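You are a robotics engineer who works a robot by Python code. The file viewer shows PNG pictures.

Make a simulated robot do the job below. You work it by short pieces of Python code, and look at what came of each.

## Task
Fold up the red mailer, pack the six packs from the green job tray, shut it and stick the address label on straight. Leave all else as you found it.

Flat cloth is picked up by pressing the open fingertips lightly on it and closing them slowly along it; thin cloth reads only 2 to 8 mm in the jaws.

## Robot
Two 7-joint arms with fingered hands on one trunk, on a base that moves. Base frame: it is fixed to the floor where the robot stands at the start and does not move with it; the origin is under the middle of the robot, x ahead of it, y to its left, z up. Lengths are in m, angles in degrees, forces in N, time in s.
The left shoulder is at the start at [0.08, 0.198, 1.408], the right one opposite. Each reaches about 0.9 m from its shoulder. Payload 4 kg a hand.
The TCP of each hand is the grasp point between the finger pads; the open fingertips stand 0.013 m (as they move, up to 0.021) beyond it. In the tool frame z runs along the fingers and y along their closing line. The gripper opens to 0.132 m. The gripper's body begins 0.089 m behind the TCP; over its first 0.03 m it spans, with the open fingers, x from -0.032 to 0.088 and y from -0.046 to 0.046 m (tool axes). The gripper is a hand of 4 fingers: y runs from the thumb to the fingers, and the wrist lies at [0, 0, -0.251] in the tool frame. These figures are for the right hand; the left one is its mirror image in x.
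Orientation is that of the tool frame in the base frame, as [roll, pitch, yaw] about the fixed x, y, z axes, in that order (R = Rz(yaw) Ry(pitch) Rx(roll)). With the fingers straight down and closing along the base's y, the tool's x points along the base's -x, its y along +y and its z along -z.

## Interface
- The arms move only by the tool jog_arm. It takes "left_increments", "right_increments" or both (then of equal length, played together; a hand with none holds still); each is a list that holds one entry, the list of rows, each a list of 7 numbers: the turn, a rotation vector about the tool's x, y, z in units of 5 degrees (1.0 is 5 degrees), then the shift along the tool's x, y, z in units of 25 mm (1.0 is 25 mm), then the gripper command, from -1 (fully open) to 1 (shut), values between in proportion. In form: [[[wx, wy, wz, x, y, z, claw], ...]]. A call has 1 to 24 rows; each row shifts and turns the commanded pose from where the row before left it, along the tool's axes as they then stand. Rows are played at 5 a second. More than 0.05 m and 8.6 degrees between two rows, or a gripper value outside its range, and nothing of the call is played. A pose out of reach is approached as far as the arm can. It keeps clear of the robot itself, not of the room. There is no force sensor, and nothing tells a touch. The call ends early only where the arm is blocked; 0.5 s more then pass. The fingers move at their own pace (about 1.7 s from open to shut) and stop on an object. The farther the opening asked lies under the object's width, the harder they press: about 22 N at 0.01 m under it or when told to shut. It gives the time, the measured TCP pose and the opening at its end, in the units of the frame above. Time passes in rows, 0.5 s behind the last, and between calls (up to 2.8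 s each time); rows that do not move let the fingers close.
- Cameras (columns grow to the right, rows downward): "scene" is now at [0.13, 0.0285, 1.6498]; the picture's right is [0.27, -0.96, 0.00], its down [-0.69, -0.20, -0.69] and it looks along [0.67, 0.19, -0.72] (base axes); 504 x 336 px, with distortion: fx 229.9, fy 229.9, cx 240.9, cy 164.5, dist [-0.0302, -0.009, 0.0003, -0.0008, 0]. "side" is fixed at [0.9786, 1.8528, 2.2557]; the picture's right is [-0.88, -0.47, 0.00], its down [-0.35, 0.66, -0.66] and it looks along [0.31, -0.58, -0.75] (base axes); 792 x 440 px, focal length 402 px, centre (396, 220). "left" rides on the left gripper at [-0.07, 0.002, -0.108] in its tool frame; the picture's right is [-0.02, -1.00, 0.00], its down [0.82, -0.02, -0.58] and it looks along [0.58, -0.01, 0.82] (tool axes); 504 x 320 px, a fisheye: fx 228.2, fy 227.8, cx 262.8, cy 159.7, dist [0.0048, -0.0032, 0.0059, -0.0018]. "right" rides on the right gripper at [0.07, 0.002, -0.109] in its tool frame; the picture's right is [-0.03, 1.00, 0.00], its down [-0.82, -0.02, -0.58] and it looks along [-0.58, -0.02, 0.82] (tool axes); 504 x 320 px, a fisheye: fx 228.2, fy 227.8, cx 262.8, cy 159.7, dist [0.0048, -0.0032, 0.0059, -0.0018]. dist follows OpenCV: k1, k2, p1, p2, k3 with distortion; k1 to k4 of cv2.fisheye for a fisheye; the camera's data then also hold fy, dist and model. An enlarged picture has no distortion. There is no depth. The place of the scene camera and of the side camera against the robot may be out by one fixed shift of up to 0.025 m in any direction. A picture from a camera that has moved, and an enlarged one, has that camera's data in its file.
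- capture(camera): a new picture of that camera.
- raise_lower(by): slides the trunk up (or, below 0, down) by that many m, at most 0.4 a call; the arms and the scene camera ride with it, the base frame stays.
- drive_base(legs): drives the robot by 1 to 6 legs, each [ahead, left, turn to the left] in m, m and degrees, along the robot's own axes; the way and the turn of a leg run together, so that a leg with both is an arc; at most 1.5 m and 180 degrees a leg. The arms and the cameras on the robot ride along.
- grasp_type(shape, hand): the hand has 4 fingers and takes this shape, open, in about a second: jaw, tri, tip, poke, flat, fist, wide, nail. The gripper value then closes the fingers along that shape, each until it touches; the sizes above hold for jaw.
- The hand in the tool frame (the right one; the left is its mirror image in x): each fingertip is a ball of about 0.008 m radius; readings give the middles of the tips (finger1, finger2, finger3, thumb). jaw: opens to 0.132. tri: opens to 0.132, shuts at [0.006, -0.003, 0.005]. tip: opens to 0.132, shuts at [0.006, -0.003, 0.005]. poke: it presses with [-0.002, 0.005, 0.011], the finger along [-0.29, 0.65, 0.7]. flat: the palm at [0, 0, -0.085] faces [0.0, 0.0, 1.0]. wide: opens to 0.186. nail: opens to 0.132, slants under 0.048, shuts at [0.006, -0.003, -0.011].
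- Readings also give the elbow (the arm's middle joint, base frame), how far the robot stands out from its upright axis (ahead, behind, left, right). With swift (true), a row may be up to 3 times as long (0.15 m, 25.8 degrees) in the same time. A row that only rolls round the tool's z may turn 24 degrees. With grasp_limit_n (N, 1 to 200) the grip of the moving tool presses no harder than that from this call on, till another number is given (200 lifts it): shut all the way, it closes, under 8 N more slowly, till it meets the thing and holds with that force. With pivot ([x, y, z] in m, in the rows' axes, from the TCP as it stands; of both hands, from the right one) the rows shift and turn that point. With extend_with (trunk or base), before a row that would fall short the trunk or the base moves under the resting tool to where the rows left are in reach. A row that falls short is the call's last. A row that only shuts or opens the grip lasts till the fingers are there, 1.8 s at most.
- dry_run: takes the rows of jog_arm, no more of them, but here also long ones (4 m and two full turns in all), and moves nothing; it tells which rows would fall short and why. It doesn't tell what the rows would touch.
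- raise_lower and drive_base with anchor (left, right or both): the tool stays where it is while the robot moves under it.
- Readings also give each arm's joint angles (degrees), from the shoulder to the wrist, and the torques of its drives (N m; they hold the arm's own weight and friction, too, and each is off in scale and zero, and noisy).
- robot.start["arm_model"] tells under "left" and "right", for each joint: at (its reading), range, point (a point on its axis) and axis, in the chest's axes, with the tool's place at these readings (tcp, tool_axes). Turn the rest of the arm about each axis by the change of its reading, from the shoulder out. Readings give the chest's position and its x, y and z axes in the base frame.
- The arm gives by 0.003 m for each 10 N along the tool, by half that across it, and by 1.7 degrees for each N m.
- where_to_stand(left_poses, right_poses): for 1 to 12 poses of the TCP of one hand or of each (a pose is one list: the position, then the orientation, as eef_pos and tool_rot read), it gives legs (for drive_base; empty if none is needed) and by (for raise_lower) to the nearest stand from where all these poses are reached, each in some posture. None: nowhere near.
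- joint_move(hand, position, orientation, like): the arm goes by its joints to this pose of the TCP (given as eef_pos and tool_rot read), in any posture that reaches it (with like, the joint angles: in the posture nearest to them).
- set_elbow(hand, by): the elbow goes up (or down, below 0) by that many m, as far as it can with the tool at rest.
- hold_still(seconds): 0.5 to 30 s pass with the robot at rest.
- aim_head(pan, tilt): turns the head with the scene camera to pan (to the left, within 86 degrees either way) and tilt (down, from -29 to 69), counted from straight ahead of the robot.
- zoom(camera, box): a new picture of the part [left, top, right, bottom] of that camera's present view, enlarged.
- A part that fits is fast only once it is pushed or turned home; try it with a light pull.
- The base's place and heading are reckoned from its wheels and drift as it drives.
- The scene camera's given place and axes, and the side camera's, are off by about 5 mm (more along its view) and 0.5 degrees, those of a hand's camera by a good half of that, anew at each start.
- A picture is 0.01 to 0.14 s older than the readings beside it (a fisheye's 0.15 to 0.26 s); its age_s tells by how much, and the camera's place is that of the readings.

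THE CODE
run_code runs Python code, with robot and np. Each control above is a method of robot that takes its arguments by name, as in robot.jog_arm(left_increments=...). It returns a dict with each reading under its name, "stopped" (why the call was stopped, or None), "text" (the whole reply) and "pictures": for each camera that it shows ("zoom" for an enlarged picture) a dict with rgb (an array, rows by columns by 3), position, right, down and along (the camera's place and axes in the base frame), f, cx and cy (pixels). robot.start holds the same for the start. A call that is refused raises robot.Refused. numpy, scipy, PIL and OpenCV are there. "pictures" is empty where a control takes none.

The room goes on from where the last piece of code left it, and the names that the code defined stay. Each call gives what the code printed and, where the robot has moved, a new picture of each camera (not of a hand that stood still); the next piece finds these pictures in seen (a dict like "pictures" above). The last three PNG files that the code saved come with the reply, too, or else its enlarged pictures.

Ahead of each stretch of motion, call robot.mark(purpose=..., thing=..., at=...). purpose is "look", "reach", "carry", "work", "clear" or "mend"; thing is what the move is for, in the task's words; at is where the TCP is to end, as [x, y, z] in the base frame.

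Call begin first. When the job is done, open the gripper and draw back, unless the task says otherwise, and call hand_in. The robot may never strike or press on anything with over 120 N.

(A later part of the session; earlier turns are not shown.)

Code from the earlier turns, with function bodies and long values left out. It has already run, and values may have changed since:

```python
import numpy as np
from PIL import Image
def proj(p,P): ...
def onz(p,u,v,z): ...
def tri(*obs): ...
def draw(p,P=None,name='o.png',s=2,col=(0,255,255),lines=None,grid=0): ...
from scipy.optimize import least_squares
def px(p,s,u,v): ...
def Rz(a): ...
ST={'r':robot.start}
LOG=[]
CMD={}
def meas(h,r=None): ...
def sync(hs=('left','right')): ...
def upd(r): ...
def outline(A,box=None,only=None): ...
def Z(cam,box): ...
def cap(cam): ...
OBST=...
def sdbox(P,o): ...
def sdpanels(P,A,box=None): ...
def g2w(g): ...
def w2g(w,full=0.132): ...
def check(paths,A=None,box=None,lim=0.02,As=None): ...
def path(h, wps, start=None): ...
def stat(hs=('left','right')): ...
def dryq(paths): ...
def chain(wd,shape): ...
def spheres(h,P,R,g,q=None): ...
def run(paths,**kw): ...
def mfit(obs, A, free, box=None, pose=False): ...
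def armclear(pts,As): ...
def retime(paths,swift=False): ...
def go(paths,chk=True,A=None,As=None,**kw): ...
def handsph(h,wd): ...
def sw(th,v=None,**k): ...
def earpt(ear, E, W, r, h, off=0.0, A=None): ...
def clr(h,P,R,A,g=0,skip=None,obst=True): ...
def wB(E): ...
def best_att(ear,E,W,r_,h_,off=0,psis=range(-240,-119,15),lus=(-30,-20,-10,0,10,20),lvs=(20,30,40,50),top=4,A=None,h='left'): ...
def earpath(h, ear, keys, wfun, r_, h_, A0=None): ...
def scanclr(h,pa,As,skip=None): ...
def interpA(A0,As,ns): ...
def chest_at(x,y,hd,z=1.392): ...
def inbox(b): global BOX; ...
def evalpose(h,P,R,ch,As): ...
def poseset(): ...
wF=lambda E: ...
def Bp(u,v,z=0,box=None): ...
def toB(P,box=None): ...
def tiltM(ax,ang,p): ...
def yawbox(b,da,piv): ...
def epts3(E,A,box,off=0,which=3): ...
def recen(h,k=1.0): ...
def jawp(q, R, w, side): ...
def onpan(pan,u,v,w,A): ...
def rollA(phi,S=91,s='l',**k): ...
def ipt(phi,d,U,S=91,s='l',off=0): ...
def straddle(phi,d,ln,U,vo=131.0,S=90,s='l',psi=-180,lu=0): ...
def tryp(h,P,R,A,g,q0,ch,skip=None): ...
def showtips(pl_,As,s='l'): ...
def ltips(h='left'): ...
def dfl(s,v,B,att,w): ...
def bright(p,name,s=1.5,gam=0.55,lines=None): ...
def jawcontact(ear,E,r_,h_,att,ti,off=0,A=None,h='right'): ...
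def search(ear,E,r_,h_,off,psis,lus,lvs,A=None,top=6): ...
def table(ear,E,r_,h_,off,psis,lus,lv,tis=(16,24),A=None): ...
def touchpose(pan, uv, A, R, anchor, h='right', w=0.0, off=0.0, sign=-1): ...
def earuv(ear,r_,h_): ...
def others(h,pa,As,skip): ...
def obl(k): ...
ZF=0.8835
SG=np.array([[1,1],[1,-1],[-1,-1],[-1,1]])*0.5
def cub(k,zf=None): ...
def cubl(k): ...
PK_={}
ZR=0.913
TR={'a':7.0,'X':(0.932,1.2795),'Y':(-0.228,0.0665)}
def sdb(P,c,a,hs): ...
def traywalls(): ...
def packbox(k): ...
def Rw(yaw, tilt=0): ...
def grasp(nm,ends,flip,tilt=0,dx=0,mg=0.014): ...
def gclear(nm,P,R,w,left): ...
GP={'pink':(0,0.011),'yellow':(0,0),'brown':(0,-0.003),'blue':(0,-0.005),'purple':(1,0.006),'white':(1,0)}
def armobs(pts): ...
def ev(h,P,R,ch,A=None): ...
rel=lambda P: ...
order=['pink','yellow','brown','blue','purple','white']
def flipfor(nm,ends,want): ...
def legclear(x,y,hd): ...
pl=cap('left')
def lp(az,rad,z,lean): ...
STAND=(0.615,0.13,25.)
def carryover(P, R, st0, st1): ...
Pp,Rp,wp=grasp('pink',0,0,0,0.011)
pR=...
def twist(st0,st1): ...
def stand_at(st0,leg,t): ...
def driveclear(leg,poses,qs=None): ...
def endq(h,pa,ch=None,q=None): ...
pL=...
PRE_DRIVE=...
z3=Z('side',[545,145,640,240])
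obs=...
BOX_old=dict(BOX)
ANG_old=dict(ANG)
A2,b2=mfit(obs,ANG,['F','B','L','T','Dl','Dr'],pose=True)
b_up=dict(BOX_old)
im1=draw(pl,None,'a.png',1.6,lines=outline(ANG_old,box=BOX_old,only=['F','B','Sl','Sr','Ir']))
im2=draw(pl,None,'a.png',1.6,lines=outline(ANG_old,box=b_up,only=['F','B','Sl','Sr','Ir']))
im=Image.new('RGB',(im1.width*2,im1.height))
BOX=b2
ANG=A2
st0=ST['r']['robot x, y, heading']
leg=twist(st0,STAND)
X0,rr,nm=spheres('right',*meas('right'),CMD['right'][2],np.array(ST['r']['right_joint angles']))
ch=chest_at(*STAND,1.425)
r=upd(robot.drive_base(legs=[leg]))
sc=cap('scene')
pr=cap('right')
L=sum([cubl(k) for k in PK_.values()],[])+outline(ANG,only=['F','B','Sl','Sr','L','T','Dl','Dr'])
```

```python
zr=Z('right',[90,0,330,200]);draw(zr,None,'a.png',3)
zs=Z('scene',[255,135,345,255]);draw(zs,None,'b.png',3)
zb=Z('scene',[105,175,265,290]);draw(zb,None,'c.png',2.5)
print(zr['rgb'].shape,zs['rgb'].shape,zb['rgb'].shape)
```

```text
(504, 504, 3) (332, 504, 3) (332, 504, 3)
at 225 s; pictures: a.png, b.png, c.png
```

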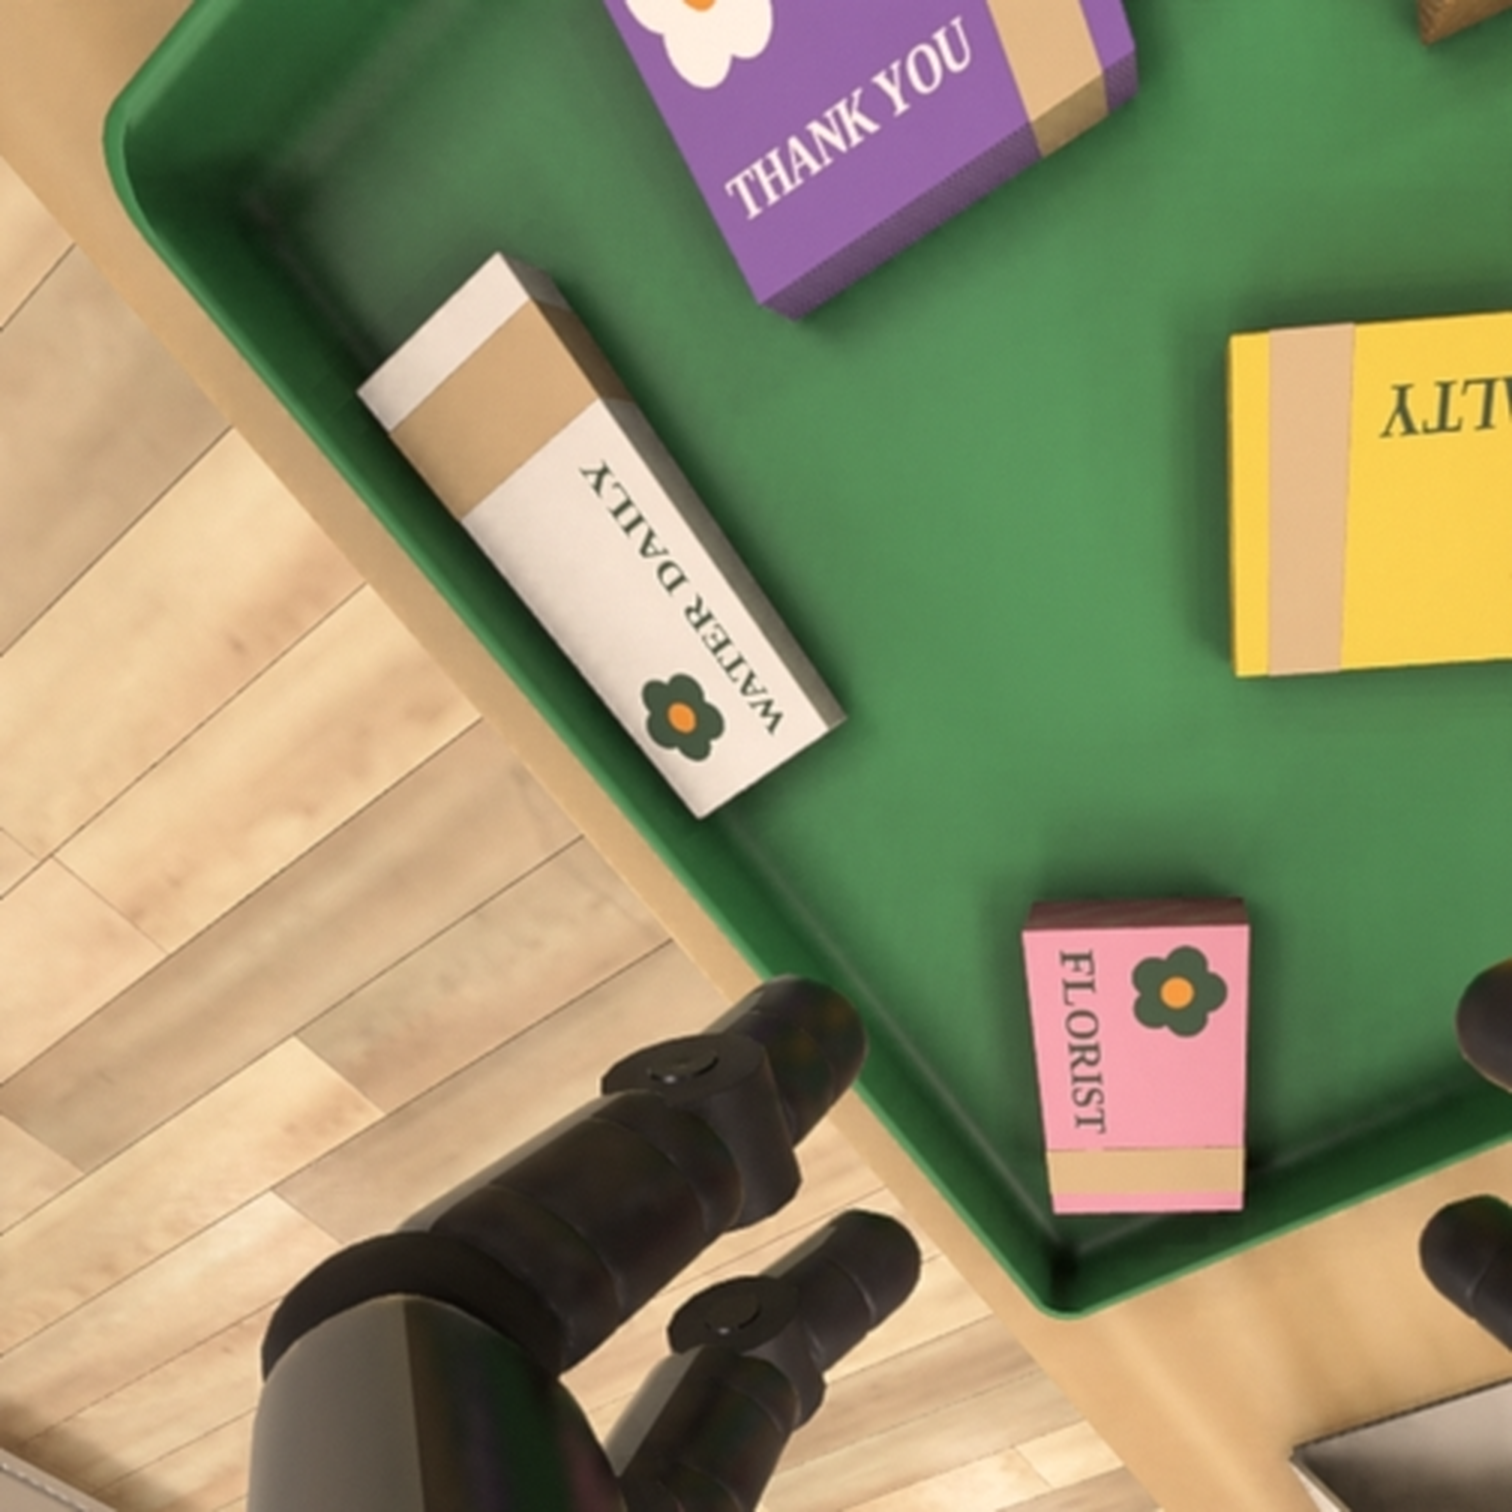

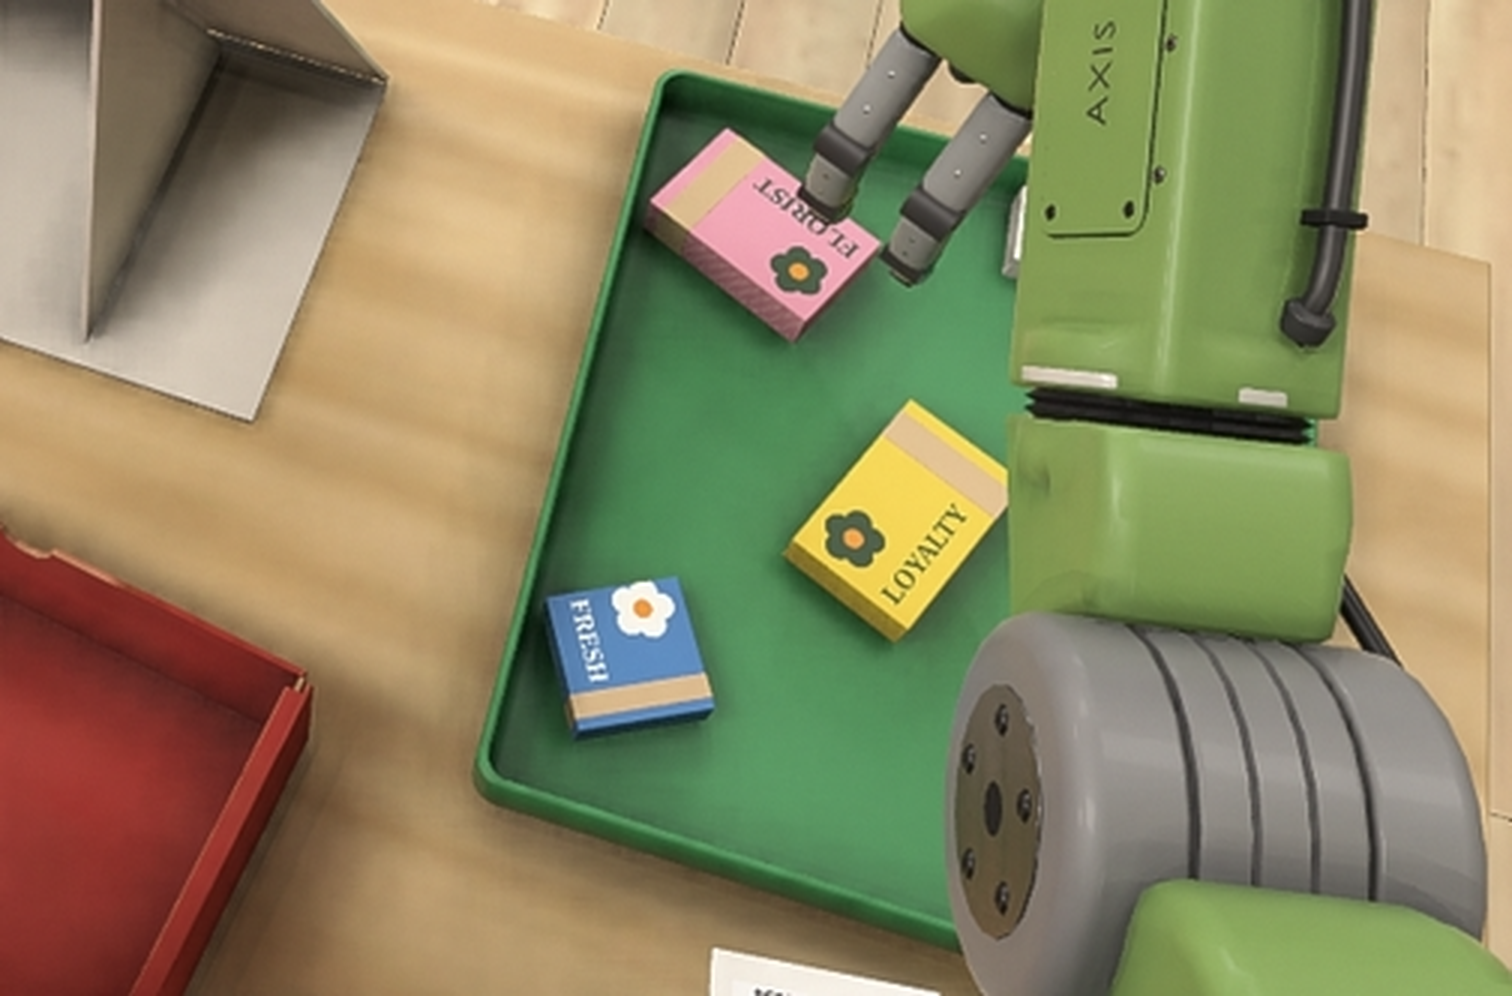

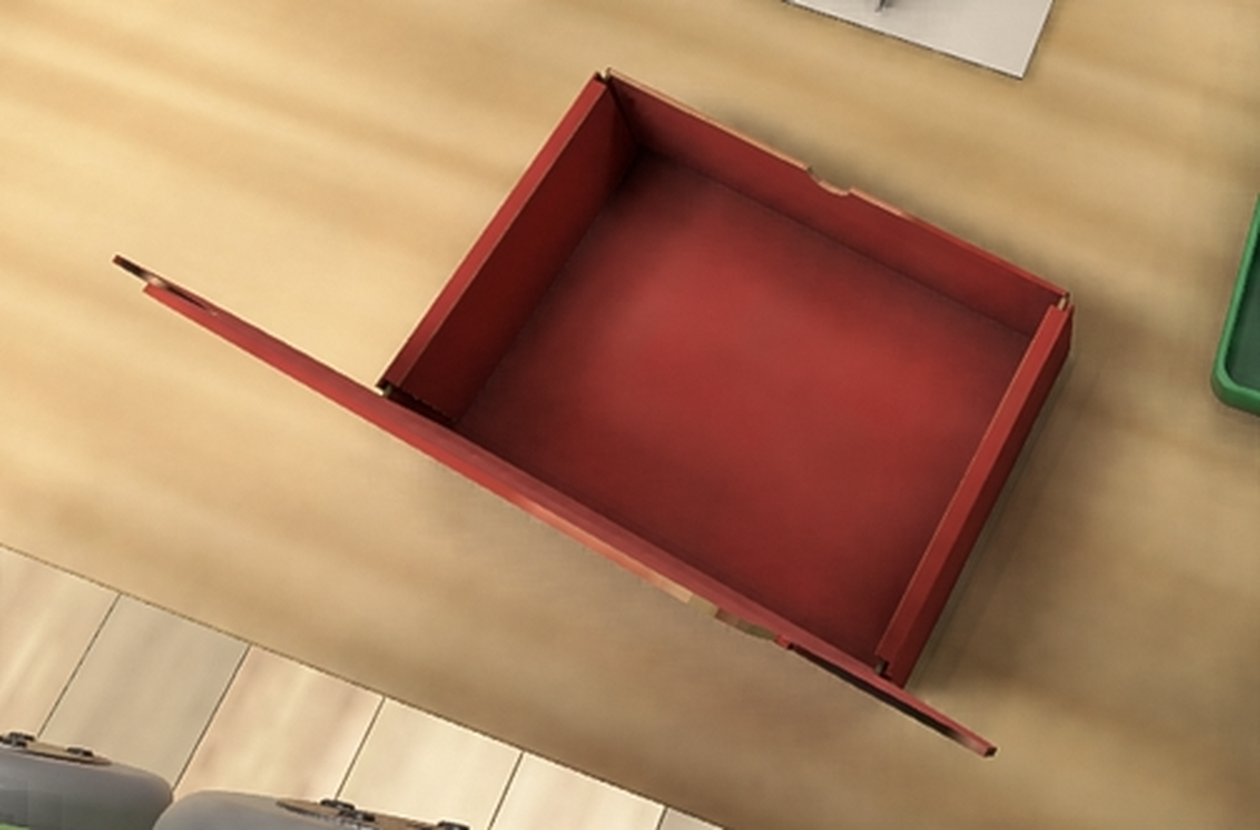

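```python
def rectfit(nm,pts,z=None,verbose=True):
    # pts: list of (picture,scale,col,row) on top corners; each is matched to the nearest model corner
    k=PK_[nm];zt=(k.get('z',ZF)+k['h']) if z is None else z
    X=np.array([onz(*px(p,s,u,v),zt) for p,s,u,v in pts])[:,:2];T=cub(k)[0][:,:2]
    idx=[np.argmin(np.linalg.norm(T-x,axis=1)) for x in X];loc=(SG*[k['a'],k['b']])[idx]
    f=lambda v:np.r_[((v[:2]+loc@Rz(v[2])[:2,:2].T-X)*1000).ravel(),(v[2]-k['t'])/10]
    s=least_squares(f,[k['x'],k['y'],k['t']],x_scale=[.001,.001,1])
    if verbose:print(nm,'shift',np.round((s.x[:2]-[k['x'],k['y']])*1000,1),round(s.x[2]-k['t'],1),'res',np.round(s.fun[:-1],1),'sides',[round(np.linalg.norm(X[i]-X[i-1])*1000,1) for i in range(1,len(X))])
    return dict(k,x=s.x[0],y=s.x[1],t=s.x[2])
H={'pink':[(zr,3,*c) for c in((1022,931),(1250,925),(1242,1210),(1054,1214))],'white':[(zr,3,*c) for c in((499,253),(830,729),(700,819),(358,391))],
'yellow':[(zr,3,1230,336),(zr,3,1238,677),(pr,2.5,904,124)],'purple':[(zr,3,759,302),(zr,3,1135,48)],'blue':[(pr,2.5,*c) for c in((1050,103),(1106,180),(1044,254),(980,179))]}
S_={'pink':[(zs,3,*c) for c in((727,128),(881,243),(804,316),(650,201))],'yellow':[(zs,3,*c) for c in((911,401),(790,541),(905,626))],'blue':[(zs,3,*c) for c in((547,595),(679,576),(713,703),(578,724))]}
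NH={n:rectfit(n,o) for n,o in H.items()};NS={n:rectfit(n,o) for n,o in S_.items()}
for a,b in(((zr,3,1177,992),(zs,3,799,271)),((pr,2.5,866,80),(zs,3,854,538)),((pr,2.5,1018,192),(zs,3,642,609)),((zr,3,1250,925),(zs,3,804,316)),((zr,3,1242,1210),(zs,3,650,201))):
    X,e=tri(px(*a),px(*b));print(np.round(X,4),np.round(np.array(e)*1000,1))
print([np.round(onz(*px(zr,3,*c),ZR)@Rz(7),4) for c in((125,175),(400,530),(740,950),(1030,1295),(1110,1305),(1500,1140),(180,10))])
print([np.round(onz(*px(zs,3,*c),ZR)@Rz(7),4) for c in((655,95),(480,760),(500,785),(940,925),(700,75),(1020,160))])
```

```text
pink shift [-0.7 12.9] 0.3 res [ 0.3  1.1  0.6  1.2 -0.3 -1.1 -0.6 -1.3] sides [57.0, 88.1, 56.9]
white shift [ 1.5 11.5] 0.6 res [ 0.2  0.1  0.5 -0.1 -0.4 -0.3 -0.3  0.3] sides [91.0, 40.6, 91.4]
yellow shift [-0.4  9.1] 1.6 res [-0.2 -0.1 -0.3  0.3  0.4 -0.2] sides [56.7, 87.4]
purple shift [1.  9.4] 0.5 res [-0.4 -0.   0.4  0. ] sides [75.3]
blue shift [-0.5  5.1] 0.2 res [ 0.1 -0.9  0.4  0.3  0.6 -0.5 -1.1  1.1] sides [55.3, 54.3, 58.4]
pink shift [-0.7  8.7] -0.1 res [ 0.4 -0.4  1.3  0.9 -1.7 -0.1 -0.  -0.3] sides [87.2, 54.3, 85.3]
yellow shift [-1.3  6.7] -0.1 res [-0.1  0.7  1.4  0.3 -1.4 -1. ] sides [88.1, 55.0]
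blue shift [-0.2  4.8] -0.5 res [-0.1  0.5  0.5 -0.2  0.1 -0.8 -0.5  0.5] sides [55.2, 53.3, 54.7]
[1.1831 0.1363 0.9086] [1.5 1.5]
[1.0751 0.0776 0.9007] [1.3 1.3]
[1.0096 0.1458 0.8987] [0.9 0.9]
[1.161  0.1269 0.909 ] [0.4 0.4]
[1.189  0.2076 0.909 ] [1.3 1.3]
[array([ 1.2788, -0.2186,  0.913 ]), array([ 1.2807, -0.1648,  0.913 ]), array([ 1.2807, -0.0689,  0.913 ]), array([1.2778, 0.0587, 0.913 ]), array([1.2578, 0.0737, 0.913 ]), array([1.1325, 0.0705, 0.913 ]), array([ 1.253 , -0.2252,  0.913 ])]
[array([1.2588, 0.0712, 0.913 ]), array([0.9353, 0.0675, 0.913 ]), array([0.9286, 0.0578, 0.913 ]), array([ 0.9302, -0.1078,  0.913 ]), array([1.2765, 0.0537, 0.913 ]), array([ 1.2757, -0.0938,  0.913 ])]
at 225 s; pictures: none, as the robot has not moved
```

```python
for n in NH:
    w_=0.8 if n in NS else 1.0
    PK_[n]={k:(w_*NH[n][k]+(1-w_)*NS.get(n,NH[n])[k]) for k in NH[n]}
PK_['brown']['y']+=0.0068;PK_['brown']['x']+=0.0005;PK_['brown']['t']+=0.5
ZF=0.8845;TR.update(X=(0.932,1.2800),Y=(-0.224,0.0715))
obs=[(zb,2.5,'F',(152.5,118.5),(609,70)),(zb,2.5,'F',(152.5,-118.5),(1068,294)),(zb,2.5,'F',(141.5,0),(826,191)),(zb,2.5,'Dl',(-278,174.5),(115,260)),(zb,2.5,'Dr',(-278,-174.5),(995,752)),
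(zb,2.5,'Rl',(76.5,194),(594,76)),(zb,2.5,'Rr',(76.5,-194),(1071,313)),(zb,2.5,'Rl',(-76.5,194),(382,378)),(zb,2.5,'Rr',(-76.5,-200),(878,654)),(zb,2.5,'base',(80,114),(641,146)),
(pr,2.5,'base',(80,-120.5),(1138,301)),(pr,2.5,'F',(152.5,118.5),(1124,604)),(pr,2.5,'base',(80,120.5),(1088,540))]
A2,b2=mfit(obs,ANG,['F','L','Sl','Sr'],pose=True);print(b2)
draw(zb,None,'c.png',2.5,lines=outline(A2,box=b2,only=['F','B','Sl','Sr','Rl','Rr','Il','L','T','Dl','Dr']))
for i,nm in enumerate(order):
    for ends in((0,1) if nm=='blue' else (GP[nm][0],)):
        f=flipfor(nm,ends,150);out=[]
        for dx in(-0.018,-0.011,-0.006,-0.003,0,0.003,0.006,0.011,0.018):
            P,R,w=grasp(nm,ends,f,0,dx,0.017);out.append((dx,)+gclear(nm,P,R,w,order[i:]))
        print(nm,ends,f,round((PK_[nm]['t']+(0 if ends else 90)+180*f)%360),out)
```

```text
[-4.6  2.7  0.5] {'F': 87.3, 'L': 6.9, 'Sl': 88.2, 'Sr': 88.9} [-0.4  0.9  0.   0.6  2.4 -0.6  0.7  0.4 -1.8 -0.7 -1.1  1.5 -1.1 -0.3  0.5 -0.2  1.   0.4  1.8 -1.4  0.8  1.8  0.1  0.   1.7  0.8]
{'O': array([0.8289, 0.3701, 0.8821]), 'a': -1.1006046822426065}
pink 0 0 161 [(-0.018, 'wF', -9.2), (-0.011, 'wF', -7.1), (-0.006, 'wF', -4.9), (-0.003, 'wF', -3.5), (0, 'wF', -2.2), (0.003, 'wF', -0.9), (0.006, 'wF', 0.5), (0.011, 'wF', 2.7), (0.018, 'wF', 5.8)]
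yellow 0 0 73 [(-0.018, 'brown', 10.3), (-0.011, 'brown', 11.5), (-0.006, 'brown', 12.4), (-0.003, 'brown', 12.9), (0, 'brown', 11.8), (0.003, 'brown', 10.5), (0.006, 'brown', 9.5), (0.011, 'brown', 9.1), (0.018, 'brown', 10.3)]
brown 0 0 177 [(-0.018, 'purple', 16.7), (-0.011, 'purple', 16.5), (-0.006, 'purple', 17.0), (-0.003, 'wR', 15.8), (0, 'wR', 12.8), (0.003, 'wR', 9.9), (0.006, 'wR', 6.9), (0.011, 'wR', 2.0), (0.018, 'wR', -4.9)]
blue 0 1 214 [(-0.018, 'wL', -7.5), (-0.011, 'wL', -9.5), (-0.006, 'wL', -8.4), (-0.003, 'wL', -5.7), (0, 'wL', -3.1), (0.003, 'wL', -0.4), (0.006, 'wL', 2.2), (0.011, 'wL', 6.7), (0.018, 'wN', 10.4)]
blue 1 1 124 [(-0.018, 'wL', -9.2), (-0.011, 'wL', -7.5), (-0.006, 'wL', -8.9), (-0.003, 'wL', -10.3), (0, 'wL', -9.3), (0.003, 'wL', -8.7), (0.006, 'wL', -10.1), (0.011, 'wL', -8.9), (0.018, 'wL', -9.2)]
purple 1 1 183 [(-0.018, 'white', 8.3), (-0.011, 'white', 8.9), (-0.006, 'white', 9.3), (-0.003, 'white', 9.6), (0, 'wR', 7.6), (0.003, 'wR', 4.7), (0.006, 'wR', 1.7), (0.011, 'wR', -3.3), (0.018, 'wR', -9.2)]
white 1 1 98 [(-0.018, 'wR', -2.1), (-0.011, 'wF', -7.9), (-0.006, 'wF', -9.4), (-0.003, 'wF', -9.4), (0, 'wF', -7.5), (0.003, 'wF', -4.5), (0.006, 'wR', -2.7), (0.011, 'wR', -2.8), (0.018, 'wR', -2.9)]
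at 225 s; pictures: c.png
```

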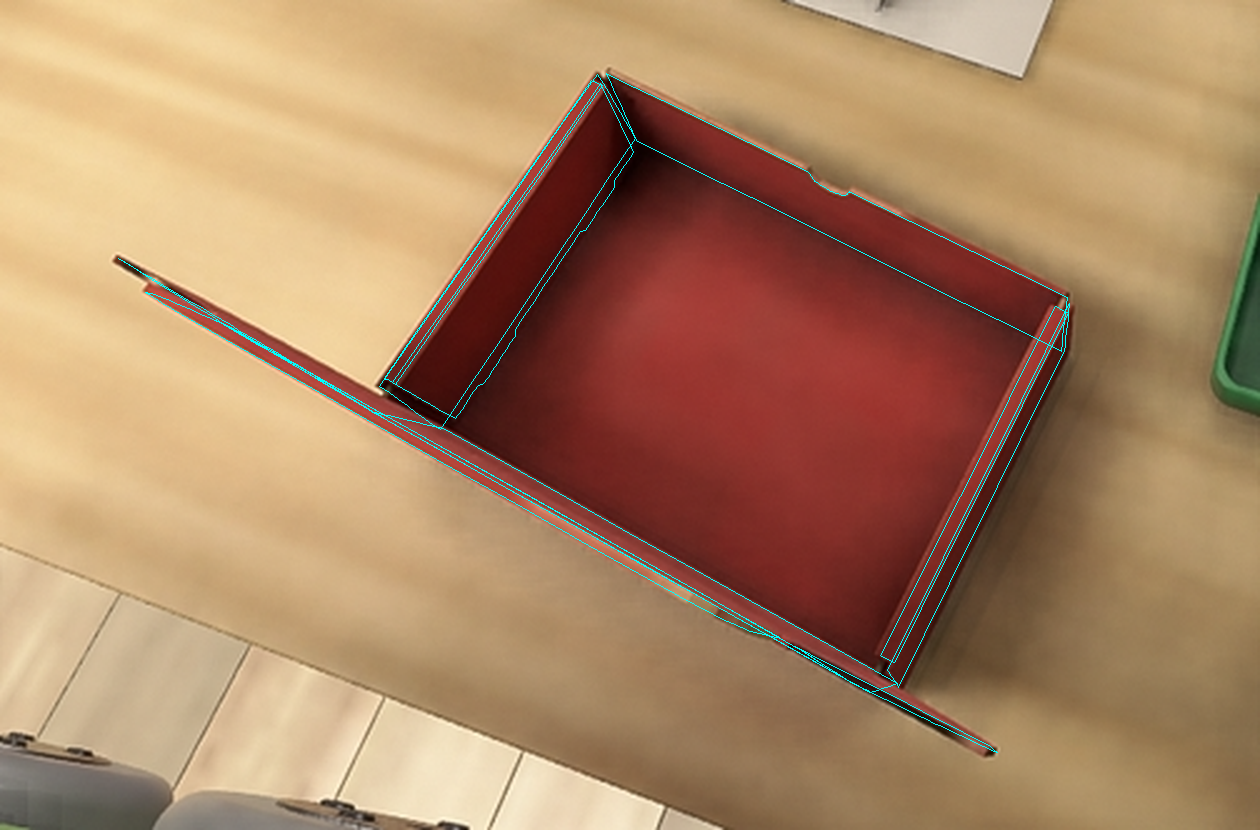

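```python
BOX=b2;ANG=dict(A2,Sl=90,Sr=90)
OBST['tray'][0][1]+=0.004
def gpose(nm,ends,dx=0,dy=0,dz=0,want=150,mg=0.017):
    P,R,w=grasp(nm,ends,flipfor(nm,ends,want),0,dx,mg);return P+R[:,1]*dy+[0,0,dz],R,w
Pg,Rg,wg=gpose('pink',0,0.015,0.0015,0.003,mg=0.018);print(Pg,gclear('pink',Pg,Rg,0.0746,order))
robot.mark(purpose='reach',thing='pink pack',at=[float(a) for a in Pg])
pa=path('right',[(Pg+[-0.001,-0.001,0.05],Rg,None,4),(Pg,Rg,None,4)])
def fcl(pa,nm,left):
    out=[]
    for P,R,g in pa:
        S=handsph('right',g2w(g));X=P+S[:,:3]@R.T;B=dict(traywalls());B.update({n:packbox(PK_[n]) for n in left})
        d={n:(sdb(X,*b)-S[:,3]).min()*1000 for n,b in B.items()};k=min(d,key=d.get);out.append('%s%.0f'%(k,d[k]))
    print(' '.join(out))
fcl(pa,'pink',order)
r=go({'right':pa})
def look(L=None,box=[110,20,420,260],s=2.2):
    p=Z('right',box);draw(p,None,'a.png',s,lines=L);return p
zr=look(cubl(PK_['pink']));print(np.round((meas('right')[0]-Pg)*1000,1))
```

```text
[1.1967 0.1467 0.901 ] ('wF', 5.8)
wF89 wF67 wF47 wF32 wF21 pink11 pink7 wF6
8 rows; right/tip/tray -25@7, right/fing/tray -8@7 {'right': array([  3.,  17.,   9.,  75., 136., 126.,  -3.])}
right B [ 372.9 -217.5   19.8] err [ 1.  -1.2  0.9] [-0.1 -0.2 -0.1] w 0.0747 q [3.1, 12.7, 17.3, 69.9, 136.8, 124.0, -1.8] elb [  86. -339.  253.]
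[ 0.9 -1.2  0.9]
at 228 s; pictures: scene, right, side, a.png
```

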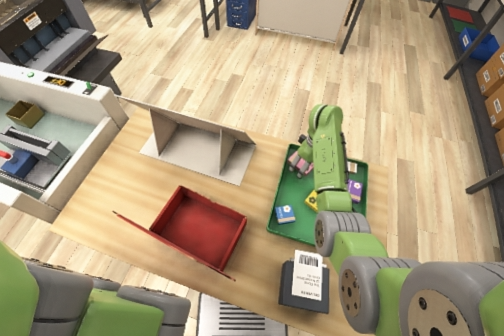

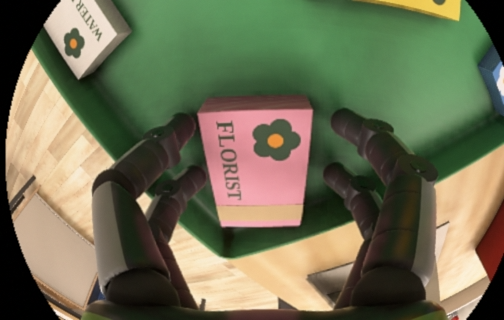

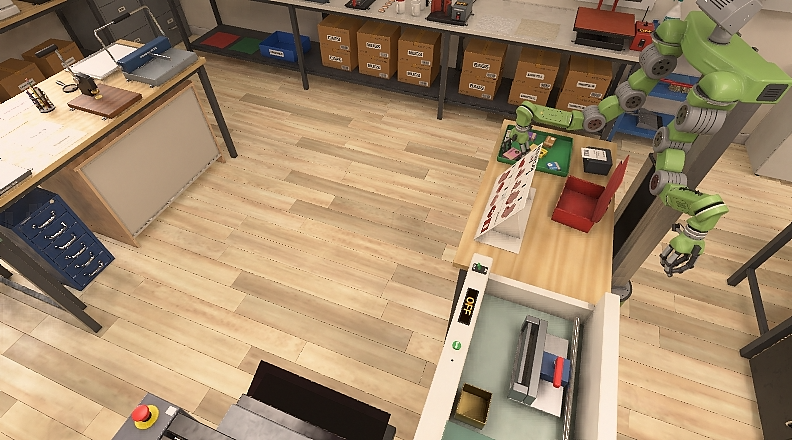

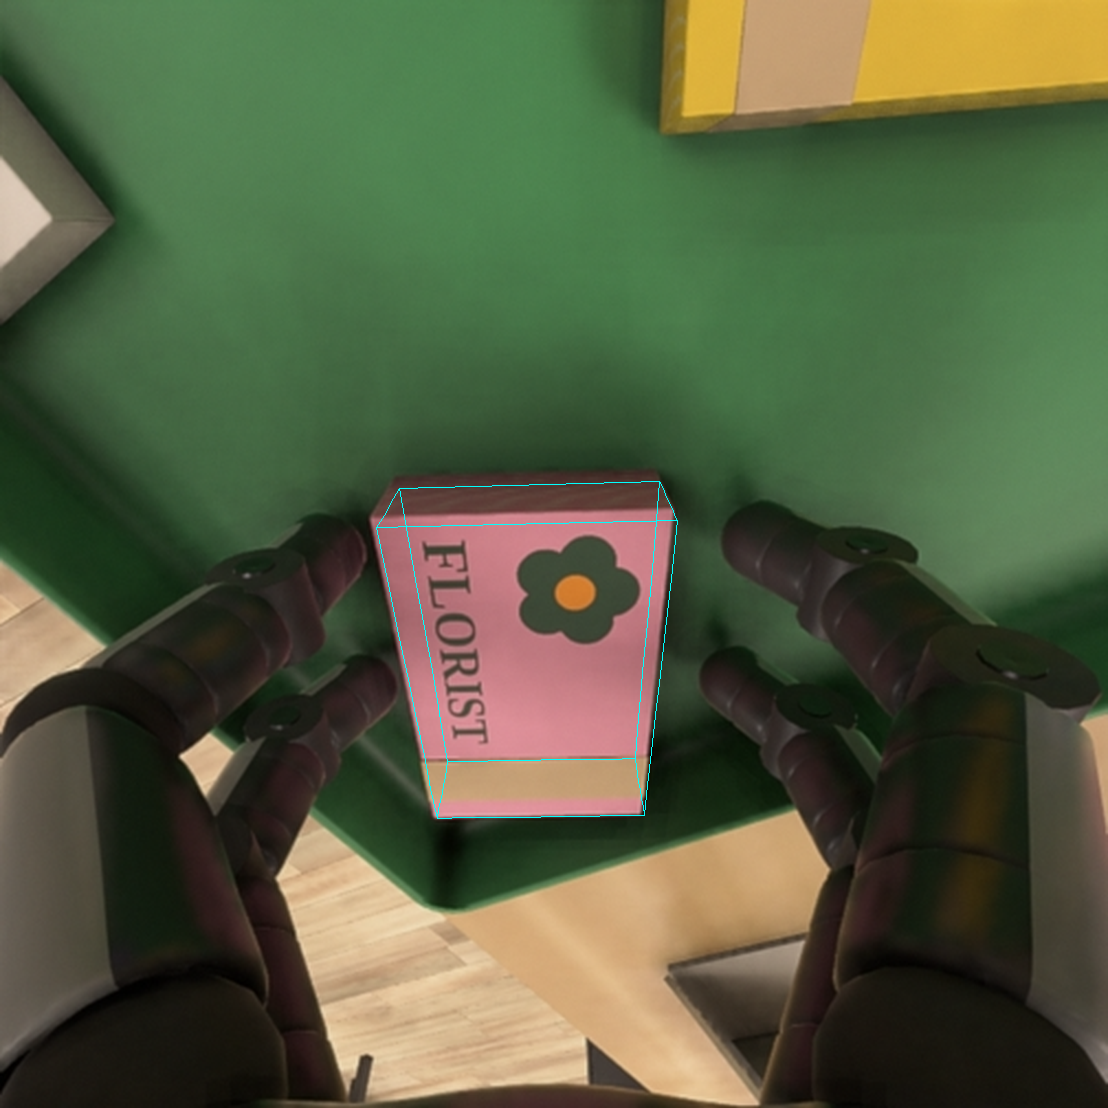

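```python
def hfit(nm,p,s,top,bot=(),k=None):
    k=dict(k or PK_[nm]);k.setdefault('z',ZF);T,B=cub(k);pts=[np.array(px(p,s,*c)[1:]) for c in list(top)+list(bot)]
    idx=[np.argmin(np.linalg.norm(proj(p,T)-c,axis=1)) for c in pts[:len(top)]]+[4+np.argmin(np.linalg.norm(proj(p,B)-c,axis=1)) for c in pts[len(top):]]
    un=lambda v:dict(k,x=k['x']+v[0]/1000,y=k['y']+v[1]/1000,z=k['z']+v[2]/1000,t=k['t']+v[3])
    sol=least_squares(lambda v:np.r_[(proj(p,np.vstack(cub(un(v)))[idx])-pts).ravel(),v*[.02,.02,.2,.02]],np.zeros(4));print(nm,np.round(sol.x,1),'res',np.round(sol.fun[:-4],1));return un(sol.x)
k=hfit('pink',zr,2.2,[(371,518),(674,509),(644,815),(436,817)],[(396,478),(657,471)])
P0,R0=meas('right');hz=P0[2]-k['z'];print('TCP above pack bottom',hz, 'in tool',(np.array([k['x'],k['y'],k['z']])-P0)@R0)
def carry(nm,k,u,v,zb,ends=False,lift=0.012,via=((1.02,0.215),),zc=1.0,yawp=None):
    # rows from the grasp to just over the place; returns path and the final pose
    P0,R0=meas('right');o=(np.array([k['x'],k['y'],k['z']])-P0)@R0;o[1]=0
    yaw0=np.degrees(np.arctan2(R0[1,1],R0[0,1]))%360;yaw1=(180+BOX['a']) if yawp is None else yawp;R1=Rw(yaw1);P1=Bp(u,v,zb)-R1@o
    pts=[P0+[0,0,0.028]]+[np.array([x,y,zc]) for x,y in via]+[np.r_[Bp(u+12,v-(28 if v>0 else 0))[:2]-(R1@o)[:2],zc-0.002],P1+[0.002,0,0.035],P1+[0,0,lift]]
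    return P0,R0,yaw0,yaw1,P1,R1,pts
P0,R0,y0,y1,P1,R1,pts=carry('pink',k,5,50,0.5)
pts=[P0+[0,0,0.03],P0+[-0.05,0.01,0.085],np.array([1.02,0.215,1.0]),Bp(45,-15,116),Bp(8,33,85),P1+[0,0,0.012]]
pa=path('right',[(pts[0],R0,1,2),(pts[1],Rw(y0+2),1,2),(pts[2],Rw(y0+9),1,3),(pts[3],Rw(y1-2),1,5),(pts[4],R1,1,2),(pts[5],R1,1,3)],start=[P0,R0,1.0])
def packclr(pa,k,others=()):
    P0,R0=meas('right');T,B=cub(k);E=np.vstack([np.linspace(B[i],B[i-1],5) for i in range(4)]+[T]);loc=(E-P0)@R0;out=[]
    for P,R,g in pa:
        X=P+loc@R.T;D={n:sdb(X,*b) for n,b in traywalls().items()};D.update({n:sdb(X,*packbox(PK_[n])) for n in others});D.update({n:d for n,d in sdpanels(X,ANG).items()});D.update({n:sdbox(X,OBST[n]) for n in('card','label')})
        d={n:v.min()*1000 for n,v in D.items()};n=min(d,key=d.get);out.append('%s%.0f'%(n,d[n]))
    print('pack:',' '.join(out))
def handclr(pa,w):
    pb=[(P,R,w2g(w)) for P,R,g in pa];check({'right':pb},lim=0.03);return pb
packclr(pa,k,order[1:]);pb=handclr(pa,0.057);print(dryq(retime({'right':pb})),len(retime({'right':pb})['right']))
```

```text
pink [-0.3 -2.4  0.8  0.3] res [-0.6  0.3  1.   0.3  0.3 -1.4 -0.6 -0.7 -0.9  0.8  0.6  0.2]
TCP above pack bottom 0.016606225749719372 in tool [-0.0135 -0.0006  0.0166]
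pack: wL8 wL8 wL32 wL56 wL63 wL68 card55 card51 F32 F28 F28 F28 F35 Il24 Il22 Il21 base12
17 rows; right/tip/tray -15@0, right/fing/tray 6@0 {'right': array([-56.,  12.,  12.,  81., 132., 131.,  35.])}
every row is in reach 18
at 228 s; pictures: scene, side
```

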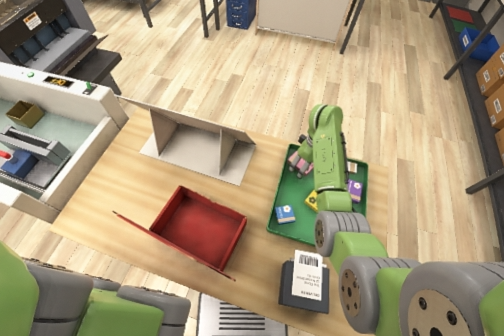

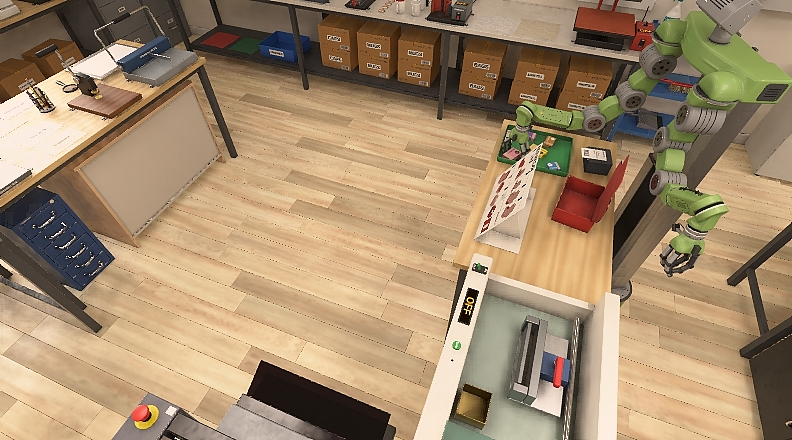

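```python
def shut(h='right',n=12):
    r=upd(robot.jog_arm(**{h+'_increments':[[[0,0,0,0,0,0,1.0]]]},grasp_limit_n=n));CMD[h][2]=1.0
    print('shut',r['stopped'],r[h+'_gripper_width'],np.round(np.array(r[h+'_fingertips'])*1000,1).tolist());return r[h+'_gripper_width']
recen('right')
w=shut()
if 0.05<w<0.06:
    robot.mark(purpose='carry',thing='pink pack',at=[float(a) for a in P1])
    r=run(retime({'right':pa}))
    zr=look(outline(ANG,only=['base','F','Il','Ir']),box=[60,0,460,290],s=2.4);zb=Z('scene',[125,175,265,290]);draw(zb,None,'b.png',2)
    print(np.round((meas('right')[0]-P1)*1000,1))
```

```text
shut None 0.0519 [[18.2, 34.9, 5.4], [-17.3, 34.1, 4.5], [-17.7, -34.1, 5.0], [17.3, -34.1, 4.6]]
right B [ 2.7 40.4 28.2] err [-2.3  3.9 -0.9] [-0.3  0.2  0.1] w 0.0505 q [-56.8, 13.5, 8.3, 82.7, 131.6, 132.2, 34.2] elb [ -35. -263.  238.]
[-2.2  4.  11.1]
at 233 s; pictures: scene, right, side, a.png, b.png
```

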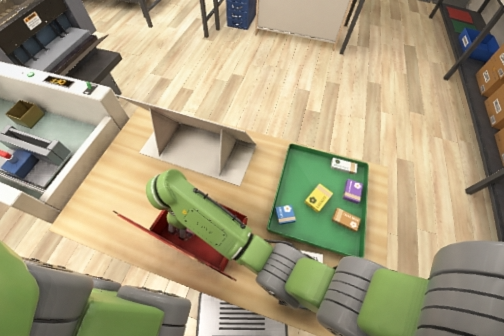

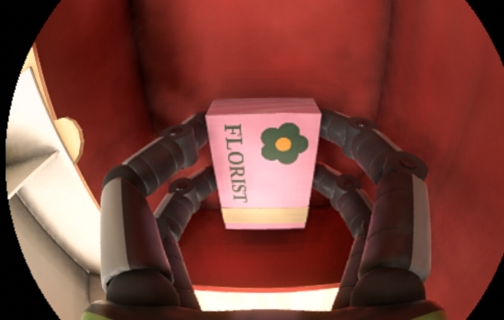

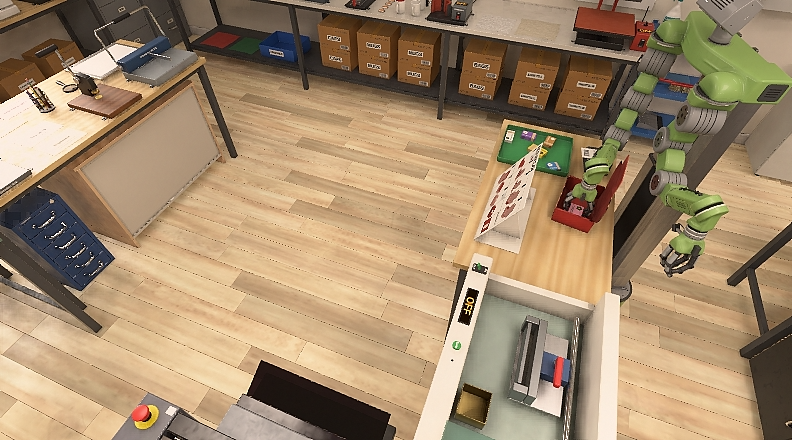

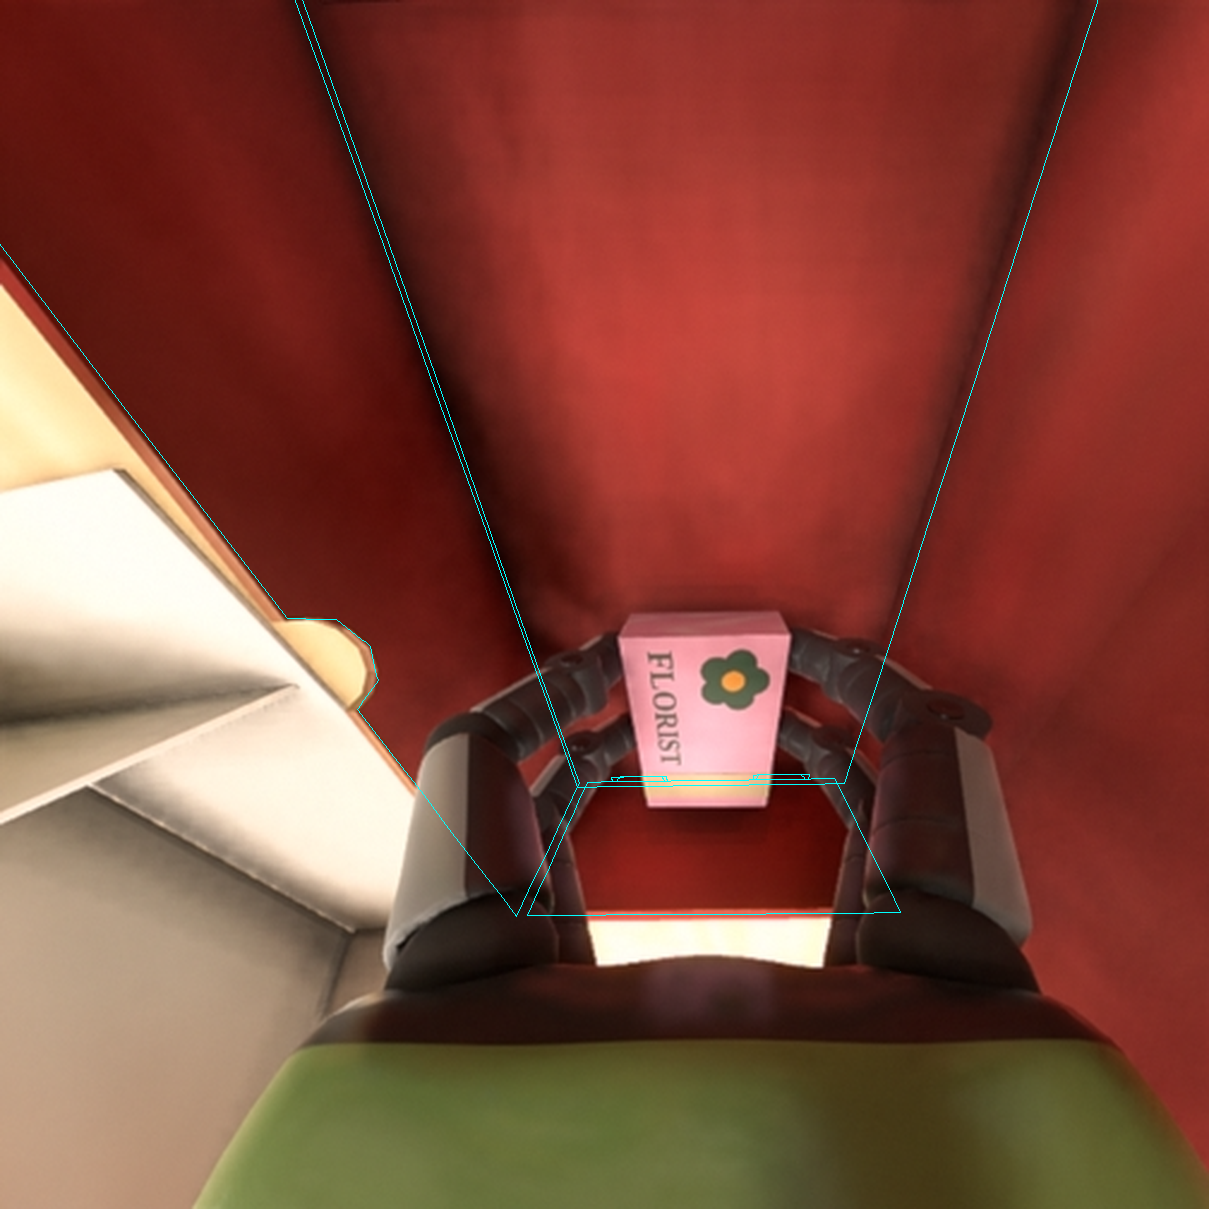

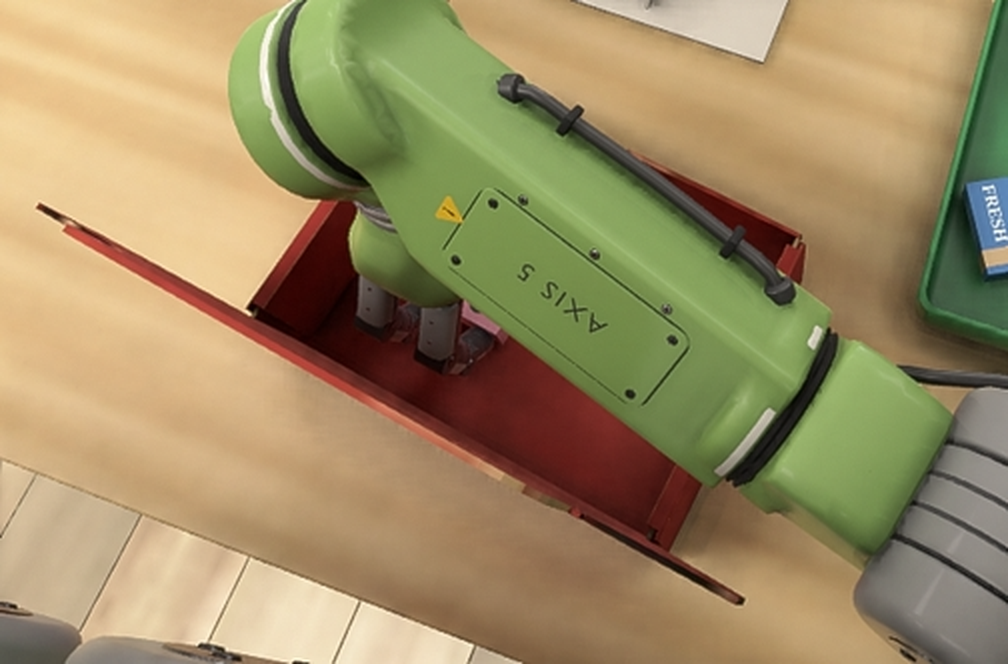

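```python
P0,R0=meas('right');kh=dict(k);c=P0+R0@np.array([-0.0135,0,0.0166]);kh.update(x=c[0],y=c[1],z=c[2],t=np.degrees(np.arctan2(R0[1,0],R0[0,0])))
kh=hfit('pink',zr,2.4,[(620,635),(791,633),(767,806),(648,807)],[(631,613),(779,612)],k=kh);print(toB([kh['x'],kh['y'],kh['z']]))
print([np.round(np.array(chain(w_,'jaw'))*1000).tolist() for w_ in(0.057,0.07,0.09,0.102)])
PLACED={}
def release(nm,kh,u,v,zb,wo,nxt,via,nrows=(1,2,3,4,3),hover=0.028):
    P0,R0=meas('right');Pc,Rc,_=CMD['right'];d=Bp(u,v,zb)-np.array([kh['x'],kh['y'],kh['z']]);Pd=Pc+d
    low=path('right',[(Pd,Rc,1,2)]);opn=[(Pd,Rc,w2g(wo))]
    PLACED[nm]=dict(kh,x=kh['x']+d[0],y=kh['y']+d[1],z=kh['z']+d[2])
    return low,opn,Pd,Rc
low,opn,Pd,Rc=release('pink',kh,4,51,0,0.069,None,None)
Pg,Rg,wg=gpose('yellow',0,0,0,0.0005,want=80);y1=PK_['yellow']['t']+90;y0=180+BOX['a']
yw=lambda f:Rw(y0+(y1-y0)*f)
pa=path('right',[(Pd+[0,-0.001,0.045],Rc,None,2),(Bp(10,15,108),yw(0.02),None,2),(Bp(75,-90,125),yw(0.3),None,4),(Pg+[-0.035,0.04,0.085],yw(0.8),w2g(wg),6),(Pg+[0,0,0.026],Rg,w2g(wg),3)],start=list(opn[-1]))
check({'right':low+opn+pa},lim=0.035);fcl(pa,'yellow',order[1:]);print(dryq({'right':low+opn+pa}))
```

```text
pink [-1.5 -0.6  0.7 -0.7] res [-0.7  0.4  0.6  0.3  0.  -0.7 -0.2 -0.8 -0.3  0.4  0.5 -0. ]
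[ 1.1589 53.27   12.2656]
[[[37.0, 5.0], [46.0, -16.0], [53.0, -49.0], [33.0, -90.0]], [[43.0, 5.0], [53.0, -16.0], [54.0, -49.0], [33.0, -90.0]], [[53.0, 5.0], [63.0, -16.0], [52.0, -48.0], [33.0, -90.0]], [[59.0, 5.0], [69.0, -16.0], [55.0, -50.0], [33.0, -90.0]]]
20 rows; right/tip/tray -4@19, right/tip/base 3@1, right/tip/table 6@1, right/fing/F 9@2, right/arm/Dr 32@1 {'right': array([ 10., -11.,  23.,  97., 125., 142.,  67.])}
wN187 wN194 wN192 wN186 wN167 wN141 wN115 wL94 wL80 wL77 wL76 wL68 wL68 yellow69 yellow56 yellow36 yellow16
every row is in reach
at 233 s; pictures: scene, side
```

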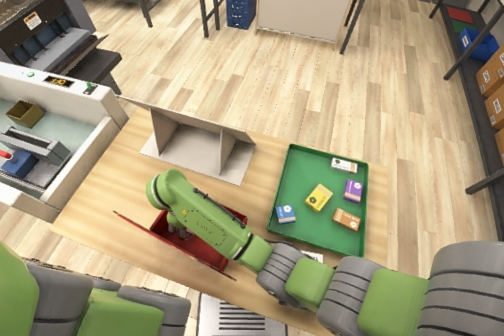

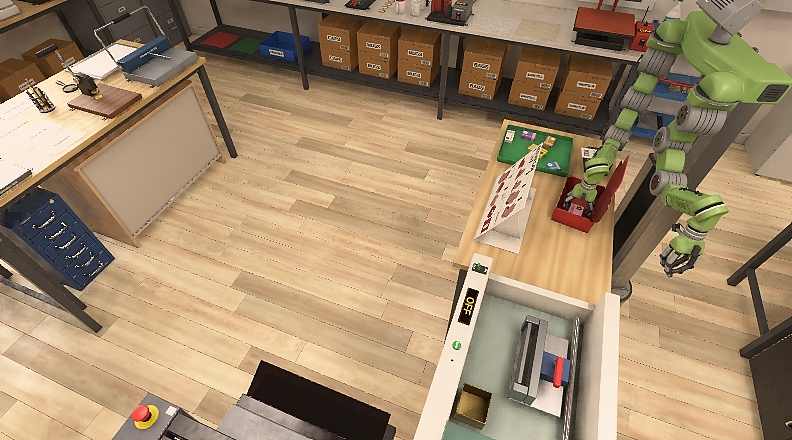

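```python
def gq(pa,g0,step=0.0045):
    out=[];cur=g0;n=len(pa)
    for i,(P,R,g) in enumerate(pa):
        gend=pa[-1][2]
        if abs(g2w(g)-g2w(cur))>=step: cur=gend if abs(g2w(g)-g2w(gend))<step*0.75 and all(abs(x[2]-gend)<=abs(g-gend)+1e-9 for x in pa[i:]) else g
        out.append((P,R,cur))
    return out
def setdown(nm,low,opn,pa,nxt,Pg):
    robot.mark(purpose='carry',thing=nm+' pack',at=[float(a) for a in low[-1][0]])
    r=run({'right':low+low[-1:]+opn})
    if r['stopped']:return r
    robot.mark(purpose='reach',thing=nxt,at=[float(a) for a in Pg])
    p=retime({'right':pa})['right'];return run({'right':gq(p,CMD['right'][2])})
r=setdown('pink',low,opn,pa,'yellow pack',Pg)
zr=look(cubl(PK_['yellow'])+cubl(PK_['brown'])+cubl(PK_['blue']));zb=Z('scene',[125,175,265,290]);draw(zb,None,'b.png',2,lines=cubl(PLACED['pink']))
```

```text
right B [ 5.1 37.1 15.6] err [-2.8  2.8 -1.2] [-0.2  0.1  0.1] w 0.0679 q [-56.2, 13.4, 7.0, 82.2, 133.8, 128.7, 35.9] elb [ -36. -269.  235.]
right B [ 271.9 -302.1   43.9] err [-1.9  1.5  1.5] [-0.1  0.  -0.2] w 0.0734 q [9.7, -8.0, 17.8, 101.2, 123.0, 144.1, 65.2] elb [ -13. -387.  220.]
at 239 s; pictures: scene, right, side, a.png, b.png
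```

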